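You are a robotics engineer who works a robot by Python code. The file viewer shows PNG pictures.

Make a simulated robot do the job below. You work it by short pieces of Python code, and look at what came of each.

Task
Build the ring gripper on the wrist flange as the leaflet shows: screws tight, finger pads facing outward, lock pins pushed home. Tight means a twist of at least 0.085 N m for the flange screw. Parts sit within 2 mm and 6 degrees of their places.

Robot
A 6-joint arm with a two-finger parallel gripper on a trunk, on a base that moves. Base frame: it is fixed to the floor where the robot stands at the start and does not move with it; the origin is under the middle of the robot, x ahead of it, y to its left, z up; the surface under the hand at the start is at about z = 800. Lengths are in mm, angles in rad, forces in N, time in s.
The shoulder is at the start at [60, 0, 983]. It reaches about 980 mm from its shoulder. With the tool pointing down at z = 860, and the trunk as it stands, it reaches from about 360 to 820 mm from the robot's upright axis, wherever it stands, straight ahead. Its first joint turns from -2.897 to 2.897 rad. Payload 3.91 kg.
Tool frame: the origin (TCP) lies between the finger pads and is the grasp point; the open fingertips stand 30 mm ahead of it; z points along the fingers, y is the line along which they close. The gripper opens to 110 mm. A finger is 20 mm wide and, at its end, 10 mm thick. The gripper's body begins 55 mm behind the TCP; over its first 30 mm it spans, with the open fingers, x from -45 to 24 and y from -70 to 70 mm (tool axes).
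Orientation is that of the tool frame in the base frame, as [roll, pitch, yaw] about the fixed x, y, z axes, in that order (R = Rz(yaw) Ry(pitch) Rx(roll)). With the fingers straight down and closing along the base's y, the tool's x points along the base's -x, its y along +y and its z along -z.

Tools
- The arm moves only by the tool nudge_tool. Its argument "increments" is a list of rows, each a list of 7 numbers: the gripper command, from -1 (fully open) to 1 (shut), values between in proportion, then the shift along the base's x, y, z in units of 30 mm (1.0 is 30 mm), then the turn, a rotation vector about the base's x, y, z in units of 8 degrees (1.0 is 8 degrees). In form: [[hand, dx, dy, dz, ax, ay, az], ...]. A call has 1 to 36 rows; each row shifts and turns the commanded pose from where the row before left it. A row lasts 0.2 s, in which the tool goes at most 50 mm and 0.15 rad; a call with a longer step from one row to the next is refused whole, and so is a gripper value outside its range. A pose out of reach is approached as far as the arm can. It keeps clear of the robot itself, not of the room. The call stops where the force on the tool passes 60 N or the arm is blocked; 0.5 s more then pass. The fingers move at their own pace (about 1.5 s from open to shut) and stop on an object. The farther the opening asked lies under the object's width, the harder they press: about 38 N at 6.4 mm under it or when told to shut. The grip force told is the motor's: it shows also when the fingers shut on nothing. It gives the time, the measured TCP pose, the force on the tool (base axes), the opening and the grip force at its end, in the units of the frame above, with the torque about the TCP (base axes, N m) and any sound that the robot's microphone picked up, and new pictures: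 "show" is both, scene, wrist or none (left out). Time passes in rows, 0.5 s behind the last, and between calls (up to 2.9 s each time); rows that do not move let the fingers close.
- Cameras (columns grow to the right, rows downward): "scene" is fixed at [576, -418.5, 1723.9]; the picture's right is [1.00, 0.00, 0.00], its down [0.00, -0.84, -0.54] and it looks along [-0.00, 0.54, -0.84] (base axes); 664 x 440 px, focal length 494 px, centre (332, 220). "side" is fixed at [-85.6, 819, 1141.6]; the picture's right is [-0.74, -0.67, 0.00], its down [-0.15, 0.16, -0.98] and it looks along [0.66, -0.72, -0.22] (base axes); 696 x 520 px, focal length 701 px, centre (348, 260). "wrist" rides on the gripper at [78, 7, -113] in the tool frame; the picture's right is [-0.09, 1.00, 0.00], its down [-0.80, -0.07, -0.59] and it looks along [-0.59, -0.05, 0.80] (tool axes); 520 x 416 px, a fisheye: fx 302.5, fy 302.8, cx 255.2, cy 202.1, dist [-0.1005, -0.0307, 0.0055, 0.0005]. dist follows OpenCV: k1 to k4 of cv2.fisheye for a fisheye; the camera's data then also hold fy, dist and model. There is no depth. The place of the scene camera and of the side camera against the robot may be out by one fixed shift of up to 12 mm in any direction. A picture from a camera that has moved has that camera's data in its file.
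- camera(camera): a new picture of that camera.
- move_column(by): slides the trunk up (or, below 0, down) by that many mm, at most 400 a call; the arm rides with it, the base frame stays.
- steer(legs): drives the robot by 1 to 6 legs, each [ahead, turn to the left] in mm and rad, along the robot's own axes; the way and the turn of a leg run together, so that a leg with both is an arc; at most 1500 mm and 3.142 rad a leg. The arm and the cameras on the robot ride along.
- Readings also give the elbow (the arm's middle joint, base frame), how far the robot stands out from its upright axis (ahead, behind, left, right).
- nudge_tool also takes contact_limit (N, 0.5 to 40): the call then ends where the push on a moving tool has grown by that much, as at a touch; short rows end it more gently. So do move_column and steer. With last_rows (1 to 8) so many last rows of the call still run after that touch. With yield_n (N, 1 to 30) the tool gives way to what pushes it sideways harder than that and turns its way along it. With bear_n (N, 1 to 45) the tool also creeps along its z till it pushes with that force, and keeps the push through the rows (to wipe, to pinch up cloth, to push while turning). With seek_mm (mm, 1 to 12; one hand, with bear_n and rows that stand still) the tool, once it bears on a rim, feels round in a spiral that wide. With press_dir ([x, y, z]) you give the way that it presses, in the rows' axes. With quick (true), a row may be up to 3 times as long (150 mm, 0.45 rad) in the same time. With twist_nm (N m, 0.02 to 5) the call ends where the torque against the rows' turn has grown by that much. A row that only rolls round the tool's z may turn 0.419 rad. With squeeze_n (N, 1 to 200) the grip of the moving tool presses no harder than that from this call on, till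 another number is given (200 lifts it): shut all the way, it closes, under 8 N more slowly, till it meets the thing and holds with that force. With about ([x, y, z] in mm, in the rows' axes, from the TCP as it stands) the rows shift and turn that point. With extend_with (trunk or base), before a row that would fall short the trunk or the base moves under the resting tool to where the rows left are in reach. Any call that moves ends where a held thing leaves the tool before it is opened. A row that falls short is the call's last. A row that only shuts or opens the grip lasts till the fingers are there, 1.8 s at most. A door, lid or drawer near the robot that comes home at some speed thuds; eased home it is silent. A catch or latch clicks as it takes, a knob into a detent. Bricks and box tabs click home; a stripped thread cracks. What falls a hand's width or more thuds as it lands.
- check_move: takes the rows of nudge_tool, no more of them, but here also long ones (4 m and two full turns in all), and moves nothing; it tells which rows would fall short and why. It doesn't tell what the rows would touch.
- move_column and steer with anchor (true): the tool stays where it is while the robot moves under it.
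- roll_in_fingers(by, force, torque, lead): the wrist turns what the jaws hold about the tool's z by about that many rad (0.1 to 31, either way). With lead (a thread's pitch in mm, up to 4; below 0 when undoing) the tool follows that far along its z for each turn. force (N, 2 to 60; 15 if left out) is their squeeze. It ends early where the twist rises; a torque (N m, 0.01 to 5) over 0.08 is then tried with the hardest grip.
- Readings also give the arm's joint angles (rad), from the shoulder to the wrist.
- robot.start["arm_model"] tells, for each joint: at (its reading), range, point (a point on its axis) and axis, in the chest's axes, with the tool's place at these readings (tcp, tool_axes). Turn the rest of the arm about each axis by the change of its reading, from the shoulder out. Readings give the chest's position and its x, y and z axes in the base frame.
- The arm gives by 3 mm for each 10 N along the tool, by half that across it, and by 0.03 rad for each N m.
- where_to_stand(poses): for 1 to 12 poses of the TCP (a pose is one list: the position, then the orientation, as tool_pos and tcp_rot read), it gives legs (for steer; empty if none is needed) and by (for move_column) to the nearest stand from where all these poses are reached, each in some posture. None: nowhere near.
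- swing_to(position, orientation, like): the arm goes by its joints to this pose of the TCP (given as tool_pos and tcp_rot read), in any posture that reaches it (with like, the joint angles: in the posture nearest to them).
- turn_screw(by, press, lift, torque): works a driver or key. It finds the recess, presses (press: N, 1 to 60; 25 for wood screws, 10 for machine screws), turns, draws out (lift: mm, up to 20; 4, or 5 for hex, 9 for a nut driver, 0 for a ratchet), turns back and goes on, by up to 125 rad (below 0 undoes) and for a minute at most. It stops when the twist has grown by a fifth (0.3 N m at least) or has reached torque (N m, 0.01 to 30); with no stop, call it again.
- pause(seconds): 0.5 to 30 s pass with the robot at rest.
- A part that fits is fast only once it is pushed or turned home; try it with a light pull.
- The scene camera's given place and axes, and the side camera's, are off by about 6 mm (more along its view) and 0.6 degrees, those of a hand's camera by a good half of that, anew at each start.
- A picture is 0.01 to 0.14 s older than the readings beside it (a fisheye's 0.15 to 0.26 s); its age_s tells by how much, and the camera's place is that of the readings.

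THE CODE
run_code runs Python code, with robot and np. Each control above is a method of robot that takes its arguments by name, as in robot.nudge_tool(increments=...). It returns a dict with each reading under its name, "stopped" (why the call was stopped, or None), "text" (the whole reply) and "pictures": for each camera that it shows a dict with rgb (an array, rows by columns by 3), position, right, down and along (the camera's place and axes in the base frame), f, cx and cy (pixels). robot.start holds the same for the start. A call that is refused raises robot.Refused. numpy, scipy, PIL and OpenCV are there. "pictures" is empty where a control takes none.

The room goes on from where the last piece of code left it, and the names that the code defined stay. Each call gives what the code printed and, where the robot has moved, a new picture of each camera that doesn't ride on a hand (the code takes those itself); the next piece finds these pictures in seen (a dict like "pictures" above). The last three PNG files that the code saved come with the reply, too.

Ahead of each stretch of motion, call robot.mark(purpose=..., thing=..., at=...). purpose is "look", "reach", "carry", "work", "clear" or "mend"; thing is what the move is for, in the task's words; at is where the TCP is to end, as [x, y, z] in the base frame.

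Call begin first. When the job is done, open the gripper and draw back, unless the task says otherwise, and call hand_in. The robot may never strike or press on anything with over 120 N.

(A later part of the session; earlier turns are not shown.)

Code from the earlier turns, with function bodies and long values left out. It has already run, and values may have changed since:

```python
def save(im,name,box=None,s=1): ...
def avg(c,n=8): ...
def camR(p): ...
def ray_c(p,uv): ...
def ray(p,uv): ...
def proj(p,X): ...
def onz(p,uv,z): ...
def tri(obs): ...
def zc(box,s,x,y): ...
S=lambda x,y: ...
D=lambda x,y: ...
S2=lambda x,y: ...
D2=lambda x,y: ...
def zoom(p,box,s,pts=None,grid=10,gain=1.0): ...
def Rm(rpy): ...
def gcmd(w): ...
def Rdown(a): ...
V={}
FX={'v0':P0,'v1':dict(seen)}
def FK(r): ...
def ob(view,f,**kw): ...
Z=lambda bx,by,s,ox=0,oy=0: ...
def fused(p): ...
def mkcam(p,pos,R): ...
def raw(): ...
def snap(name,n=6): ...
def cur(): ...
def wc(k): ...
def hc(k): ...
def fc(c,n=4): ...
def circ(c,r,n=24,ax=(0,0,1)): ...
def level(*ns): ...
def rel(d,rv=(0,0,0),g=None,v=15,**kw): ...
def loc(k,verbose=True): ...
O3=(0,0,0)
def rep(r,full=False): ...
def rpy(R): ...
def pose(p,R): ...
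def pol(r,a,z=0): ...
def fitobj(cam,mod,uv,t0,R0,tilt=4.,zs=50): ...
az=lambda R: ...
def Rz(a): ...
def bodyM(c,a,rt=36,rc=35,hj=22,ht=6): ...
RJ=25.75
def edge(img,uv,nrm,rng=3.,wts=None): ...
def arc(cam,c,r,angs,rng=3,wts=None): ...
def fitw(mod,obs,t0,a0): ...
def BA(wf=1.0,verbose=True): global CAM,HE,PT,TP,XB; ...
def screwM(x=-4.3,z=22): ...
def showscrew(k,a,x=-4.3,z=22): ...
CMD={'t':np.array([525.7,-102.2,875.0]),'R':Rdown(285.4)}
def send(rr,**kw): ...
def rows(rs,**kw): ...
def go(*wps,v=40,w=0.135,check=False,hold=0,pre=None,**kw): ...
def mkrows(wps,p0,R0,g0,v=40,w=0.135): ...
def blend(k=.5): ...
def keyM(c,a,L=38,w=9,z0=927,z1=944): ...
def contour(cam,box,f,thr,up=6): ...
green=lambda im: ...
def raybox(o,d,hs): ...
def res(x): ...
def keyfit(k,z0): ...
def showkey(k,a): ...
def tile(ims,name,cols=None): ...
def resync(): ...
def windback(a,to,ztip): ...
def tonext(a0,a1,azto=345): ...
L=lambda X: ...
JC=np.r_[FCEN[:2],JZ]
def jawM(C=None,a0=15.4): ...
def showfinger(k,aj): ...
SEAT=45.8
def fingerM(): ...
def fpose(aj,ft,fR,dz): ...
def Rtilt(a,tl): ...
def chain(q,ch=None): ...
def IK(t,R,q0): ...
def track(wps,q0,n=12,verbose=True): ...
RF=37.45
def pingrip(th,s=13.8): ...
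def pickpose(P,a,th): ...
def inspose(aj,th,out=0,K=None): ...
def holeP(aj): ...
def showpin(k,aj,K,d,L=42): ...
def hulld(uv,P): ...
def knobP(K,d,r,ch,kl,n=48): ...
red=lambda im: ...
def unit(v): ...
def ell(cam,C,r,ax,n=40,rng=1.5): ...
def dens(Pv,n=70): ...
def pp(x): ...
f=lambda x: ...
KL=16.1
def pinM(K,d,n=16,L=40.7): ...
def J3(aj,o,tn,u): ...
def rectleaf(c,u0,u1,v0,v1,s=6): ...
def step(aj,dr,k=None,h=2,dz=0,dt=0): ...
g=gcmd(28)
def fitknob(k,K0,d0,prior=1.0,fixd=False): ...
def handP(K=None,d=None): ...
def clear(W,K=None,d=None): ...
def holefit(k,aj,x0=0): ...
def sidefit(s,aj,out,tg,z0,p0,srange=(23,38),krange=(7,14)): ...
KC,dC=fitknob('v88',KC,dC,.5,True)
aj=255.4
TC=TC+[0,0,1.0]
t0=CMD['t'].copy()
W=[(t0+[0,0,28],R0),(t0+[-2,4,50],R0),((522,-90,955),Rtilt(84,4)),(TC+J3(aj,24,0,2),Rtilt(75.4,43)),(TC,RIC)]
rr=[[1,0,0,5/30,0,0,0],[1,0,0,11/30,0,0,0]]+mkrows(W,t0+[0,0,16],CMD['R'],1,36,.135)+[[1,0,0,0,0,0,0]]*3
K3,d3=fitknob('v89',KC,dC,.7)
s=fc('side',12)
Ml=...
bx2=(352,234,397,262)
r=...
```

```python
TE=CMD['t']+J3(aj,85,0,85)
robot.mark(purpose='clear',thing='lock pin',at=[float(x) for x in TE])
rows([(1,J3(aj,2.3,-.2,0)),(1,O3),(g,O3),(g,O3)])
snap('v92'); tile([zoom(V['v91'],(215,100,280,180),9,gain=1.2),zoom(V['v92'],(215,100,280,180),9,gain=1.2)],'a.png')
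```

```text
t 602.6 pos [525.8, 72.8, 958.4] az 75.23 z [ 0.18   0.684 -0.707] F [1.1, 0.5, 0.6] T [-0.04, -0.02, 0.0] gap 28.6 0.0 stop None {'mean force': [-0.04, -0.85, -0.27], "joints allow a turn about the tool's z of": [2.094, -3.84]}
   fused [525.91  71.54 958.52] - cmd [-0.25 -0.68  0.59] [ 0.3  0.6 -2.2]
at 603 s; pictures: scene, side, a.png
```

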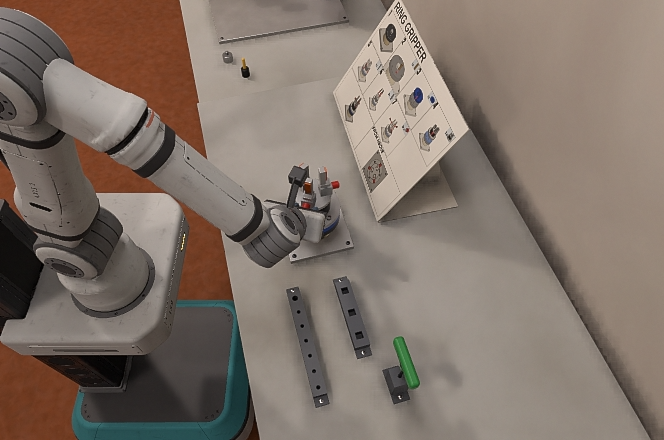

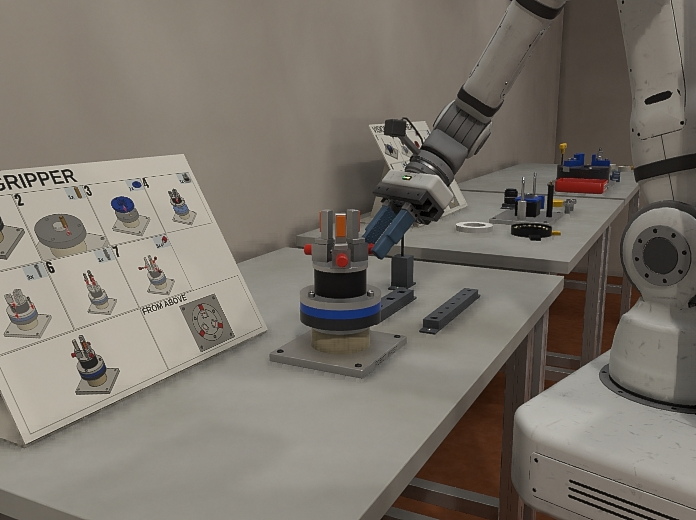

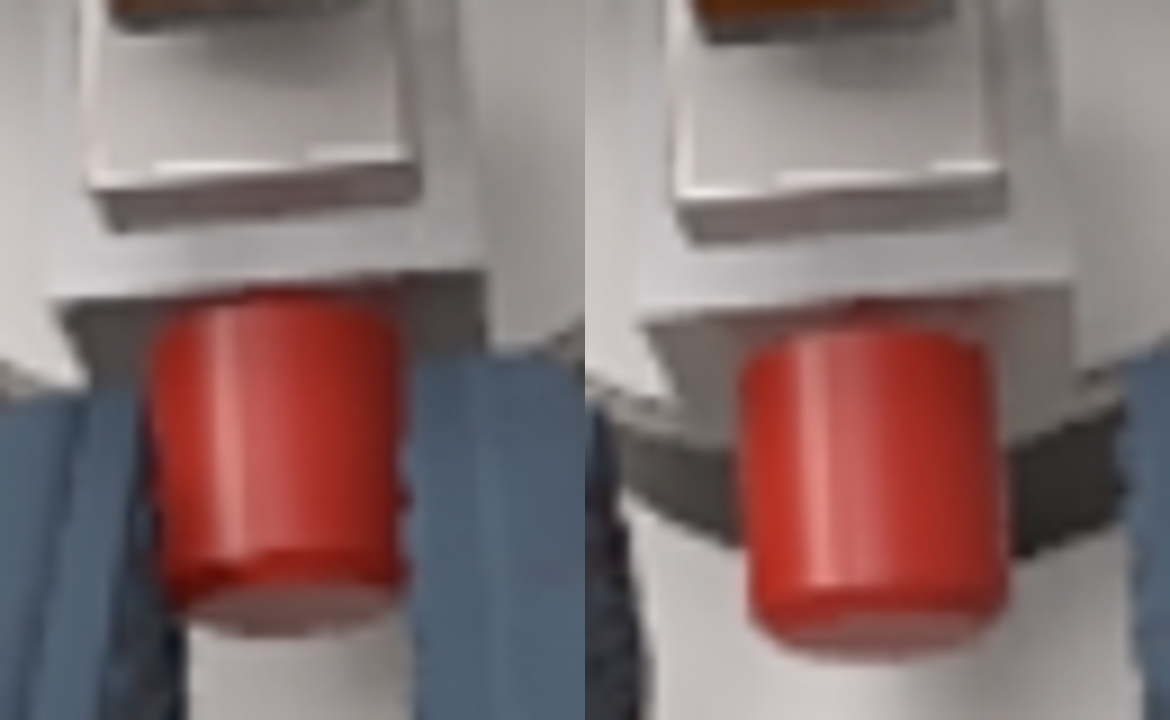

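```python
t0=CMD['t'].copy()
go((t0+J3(aj,25,0,25),None,g),(TE,None,gcmd(80)),v=26,hold=4)
snap('v93',10); c=wc('v93'); s=fc('side',12); sc=fc('scene',12)
M=np.vstack([pinM(holeP(a)+J3(a,KL,0,0),-pol(1,a))[:32] for a in(15.4,135.4,255.4)])
Jm=np.vstack([JC+np.array([[RF,y,z] for y in(-11.7,11.7) for z in(0,-23.4)])@Rz(a).T for a in(15.4,135.4,255.4)])
Fm=np.vstack([JC+pol(RJ,a,SEAT)+fingerM()[:4]@Rz(a).T for a in(15.4,135.4,255.4)])
A=np.vstack([M,Jm,Fm])
tile([zoom(s,(295,200,387,335),8,proj(s,A),gain=1.3),zoom(sc,(283,156,347,222),16,proj(sc,A))],'a.png')
tile([zoom(c,(130,0,350,150),7,proj(c,A),gain=1.1)],'b.png')
tile([zoom(FX['v80']['scene'],(286,165,306,187),20),zoom(sc,(286,165,306,187),20),zoom(FX['v89']['side'],(298,240,318,262),20),zoom(s,(298,240,318,262),20)],'c.png')
```

```text
t 605.1 pos [504.8, -8.9, 1044.7] az 75.23 z [ 0.182  0.686 -0.705] F [0.1, -0.3, 1.0] T [-0.01, 0.0, 0.0] gap 79.6 0.0 stop None {'mean force': [-0.04, -0.13, 0.23], "joints allow a turn about the tool's z of": [1.92, -3.84]}
   fused [ 504.49   -8.94 1044.26] - cmd [-1.01 -1.08  1.33] [ 2.1 -1.1 -4.4]
at 605 s; pictures: scene, side, a.png, b.png, c.png
```

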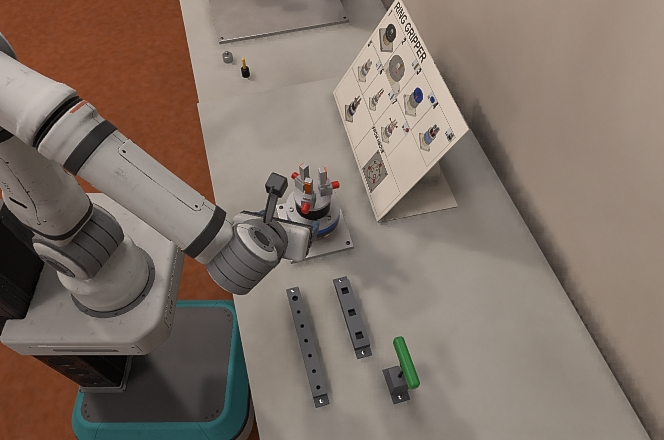

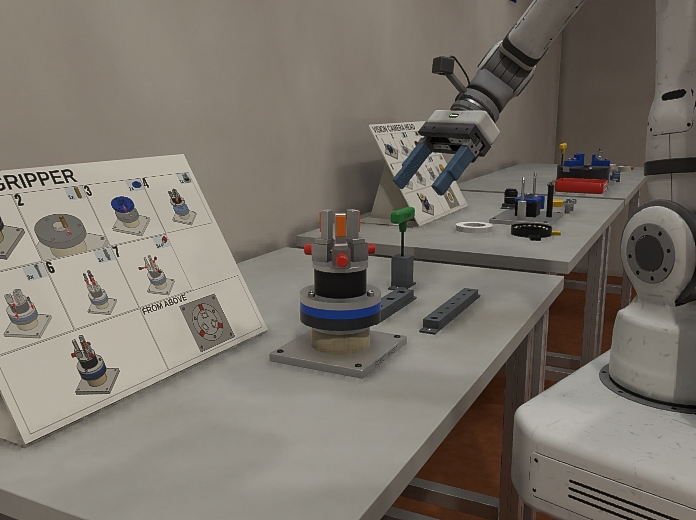

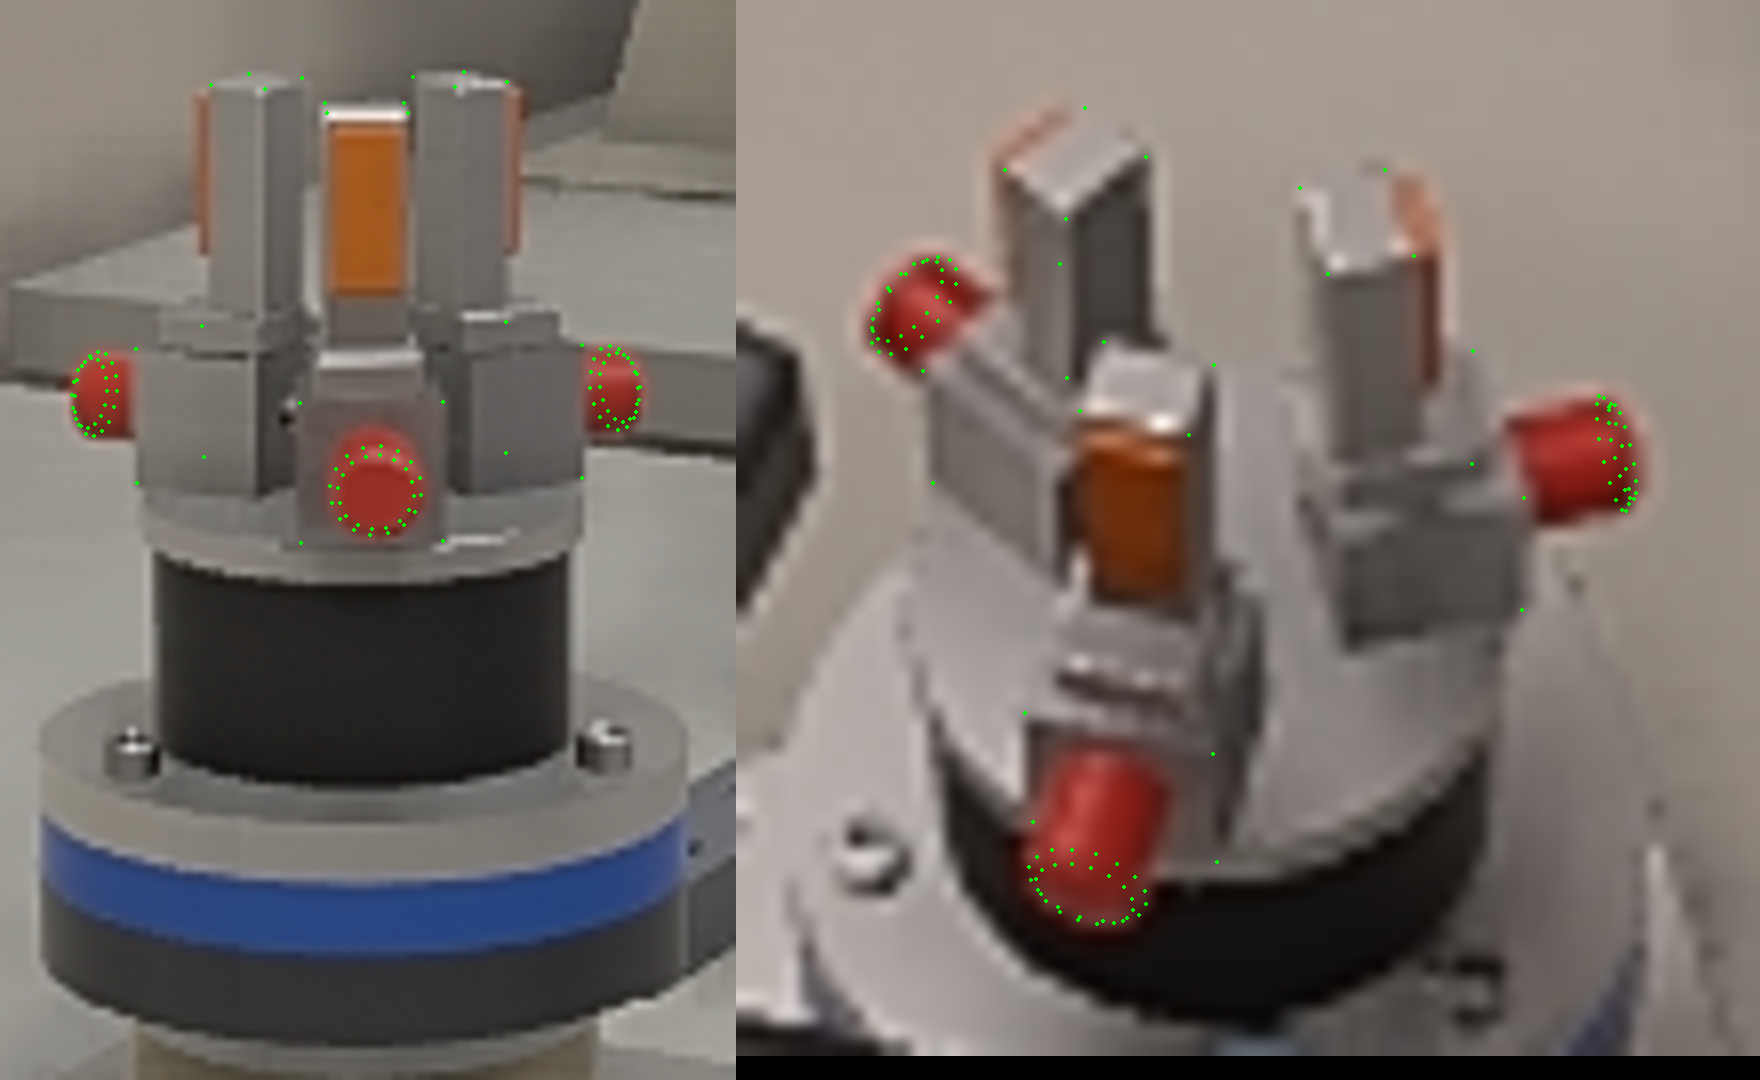

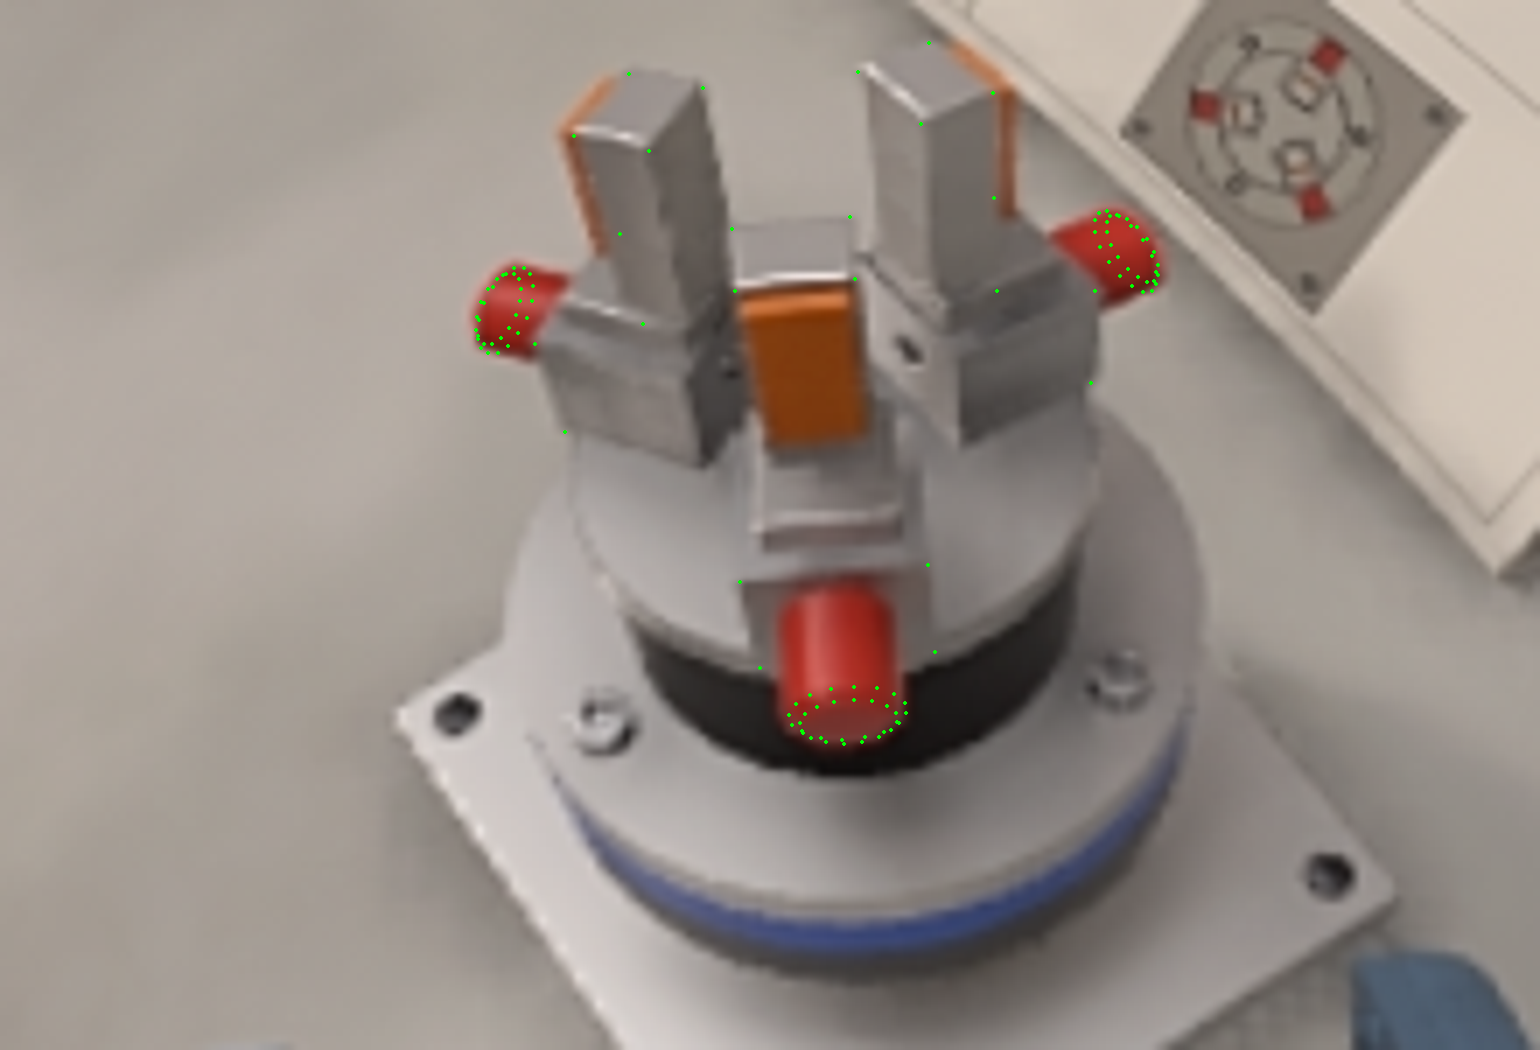

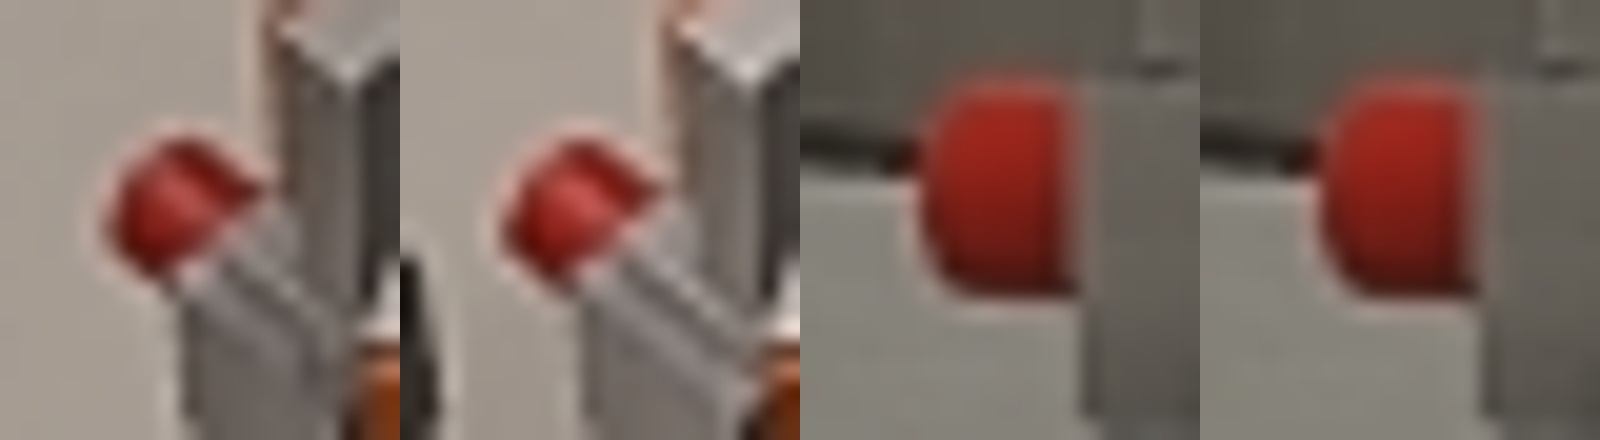

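Request:
hand_in()

```text
Handed in.
```

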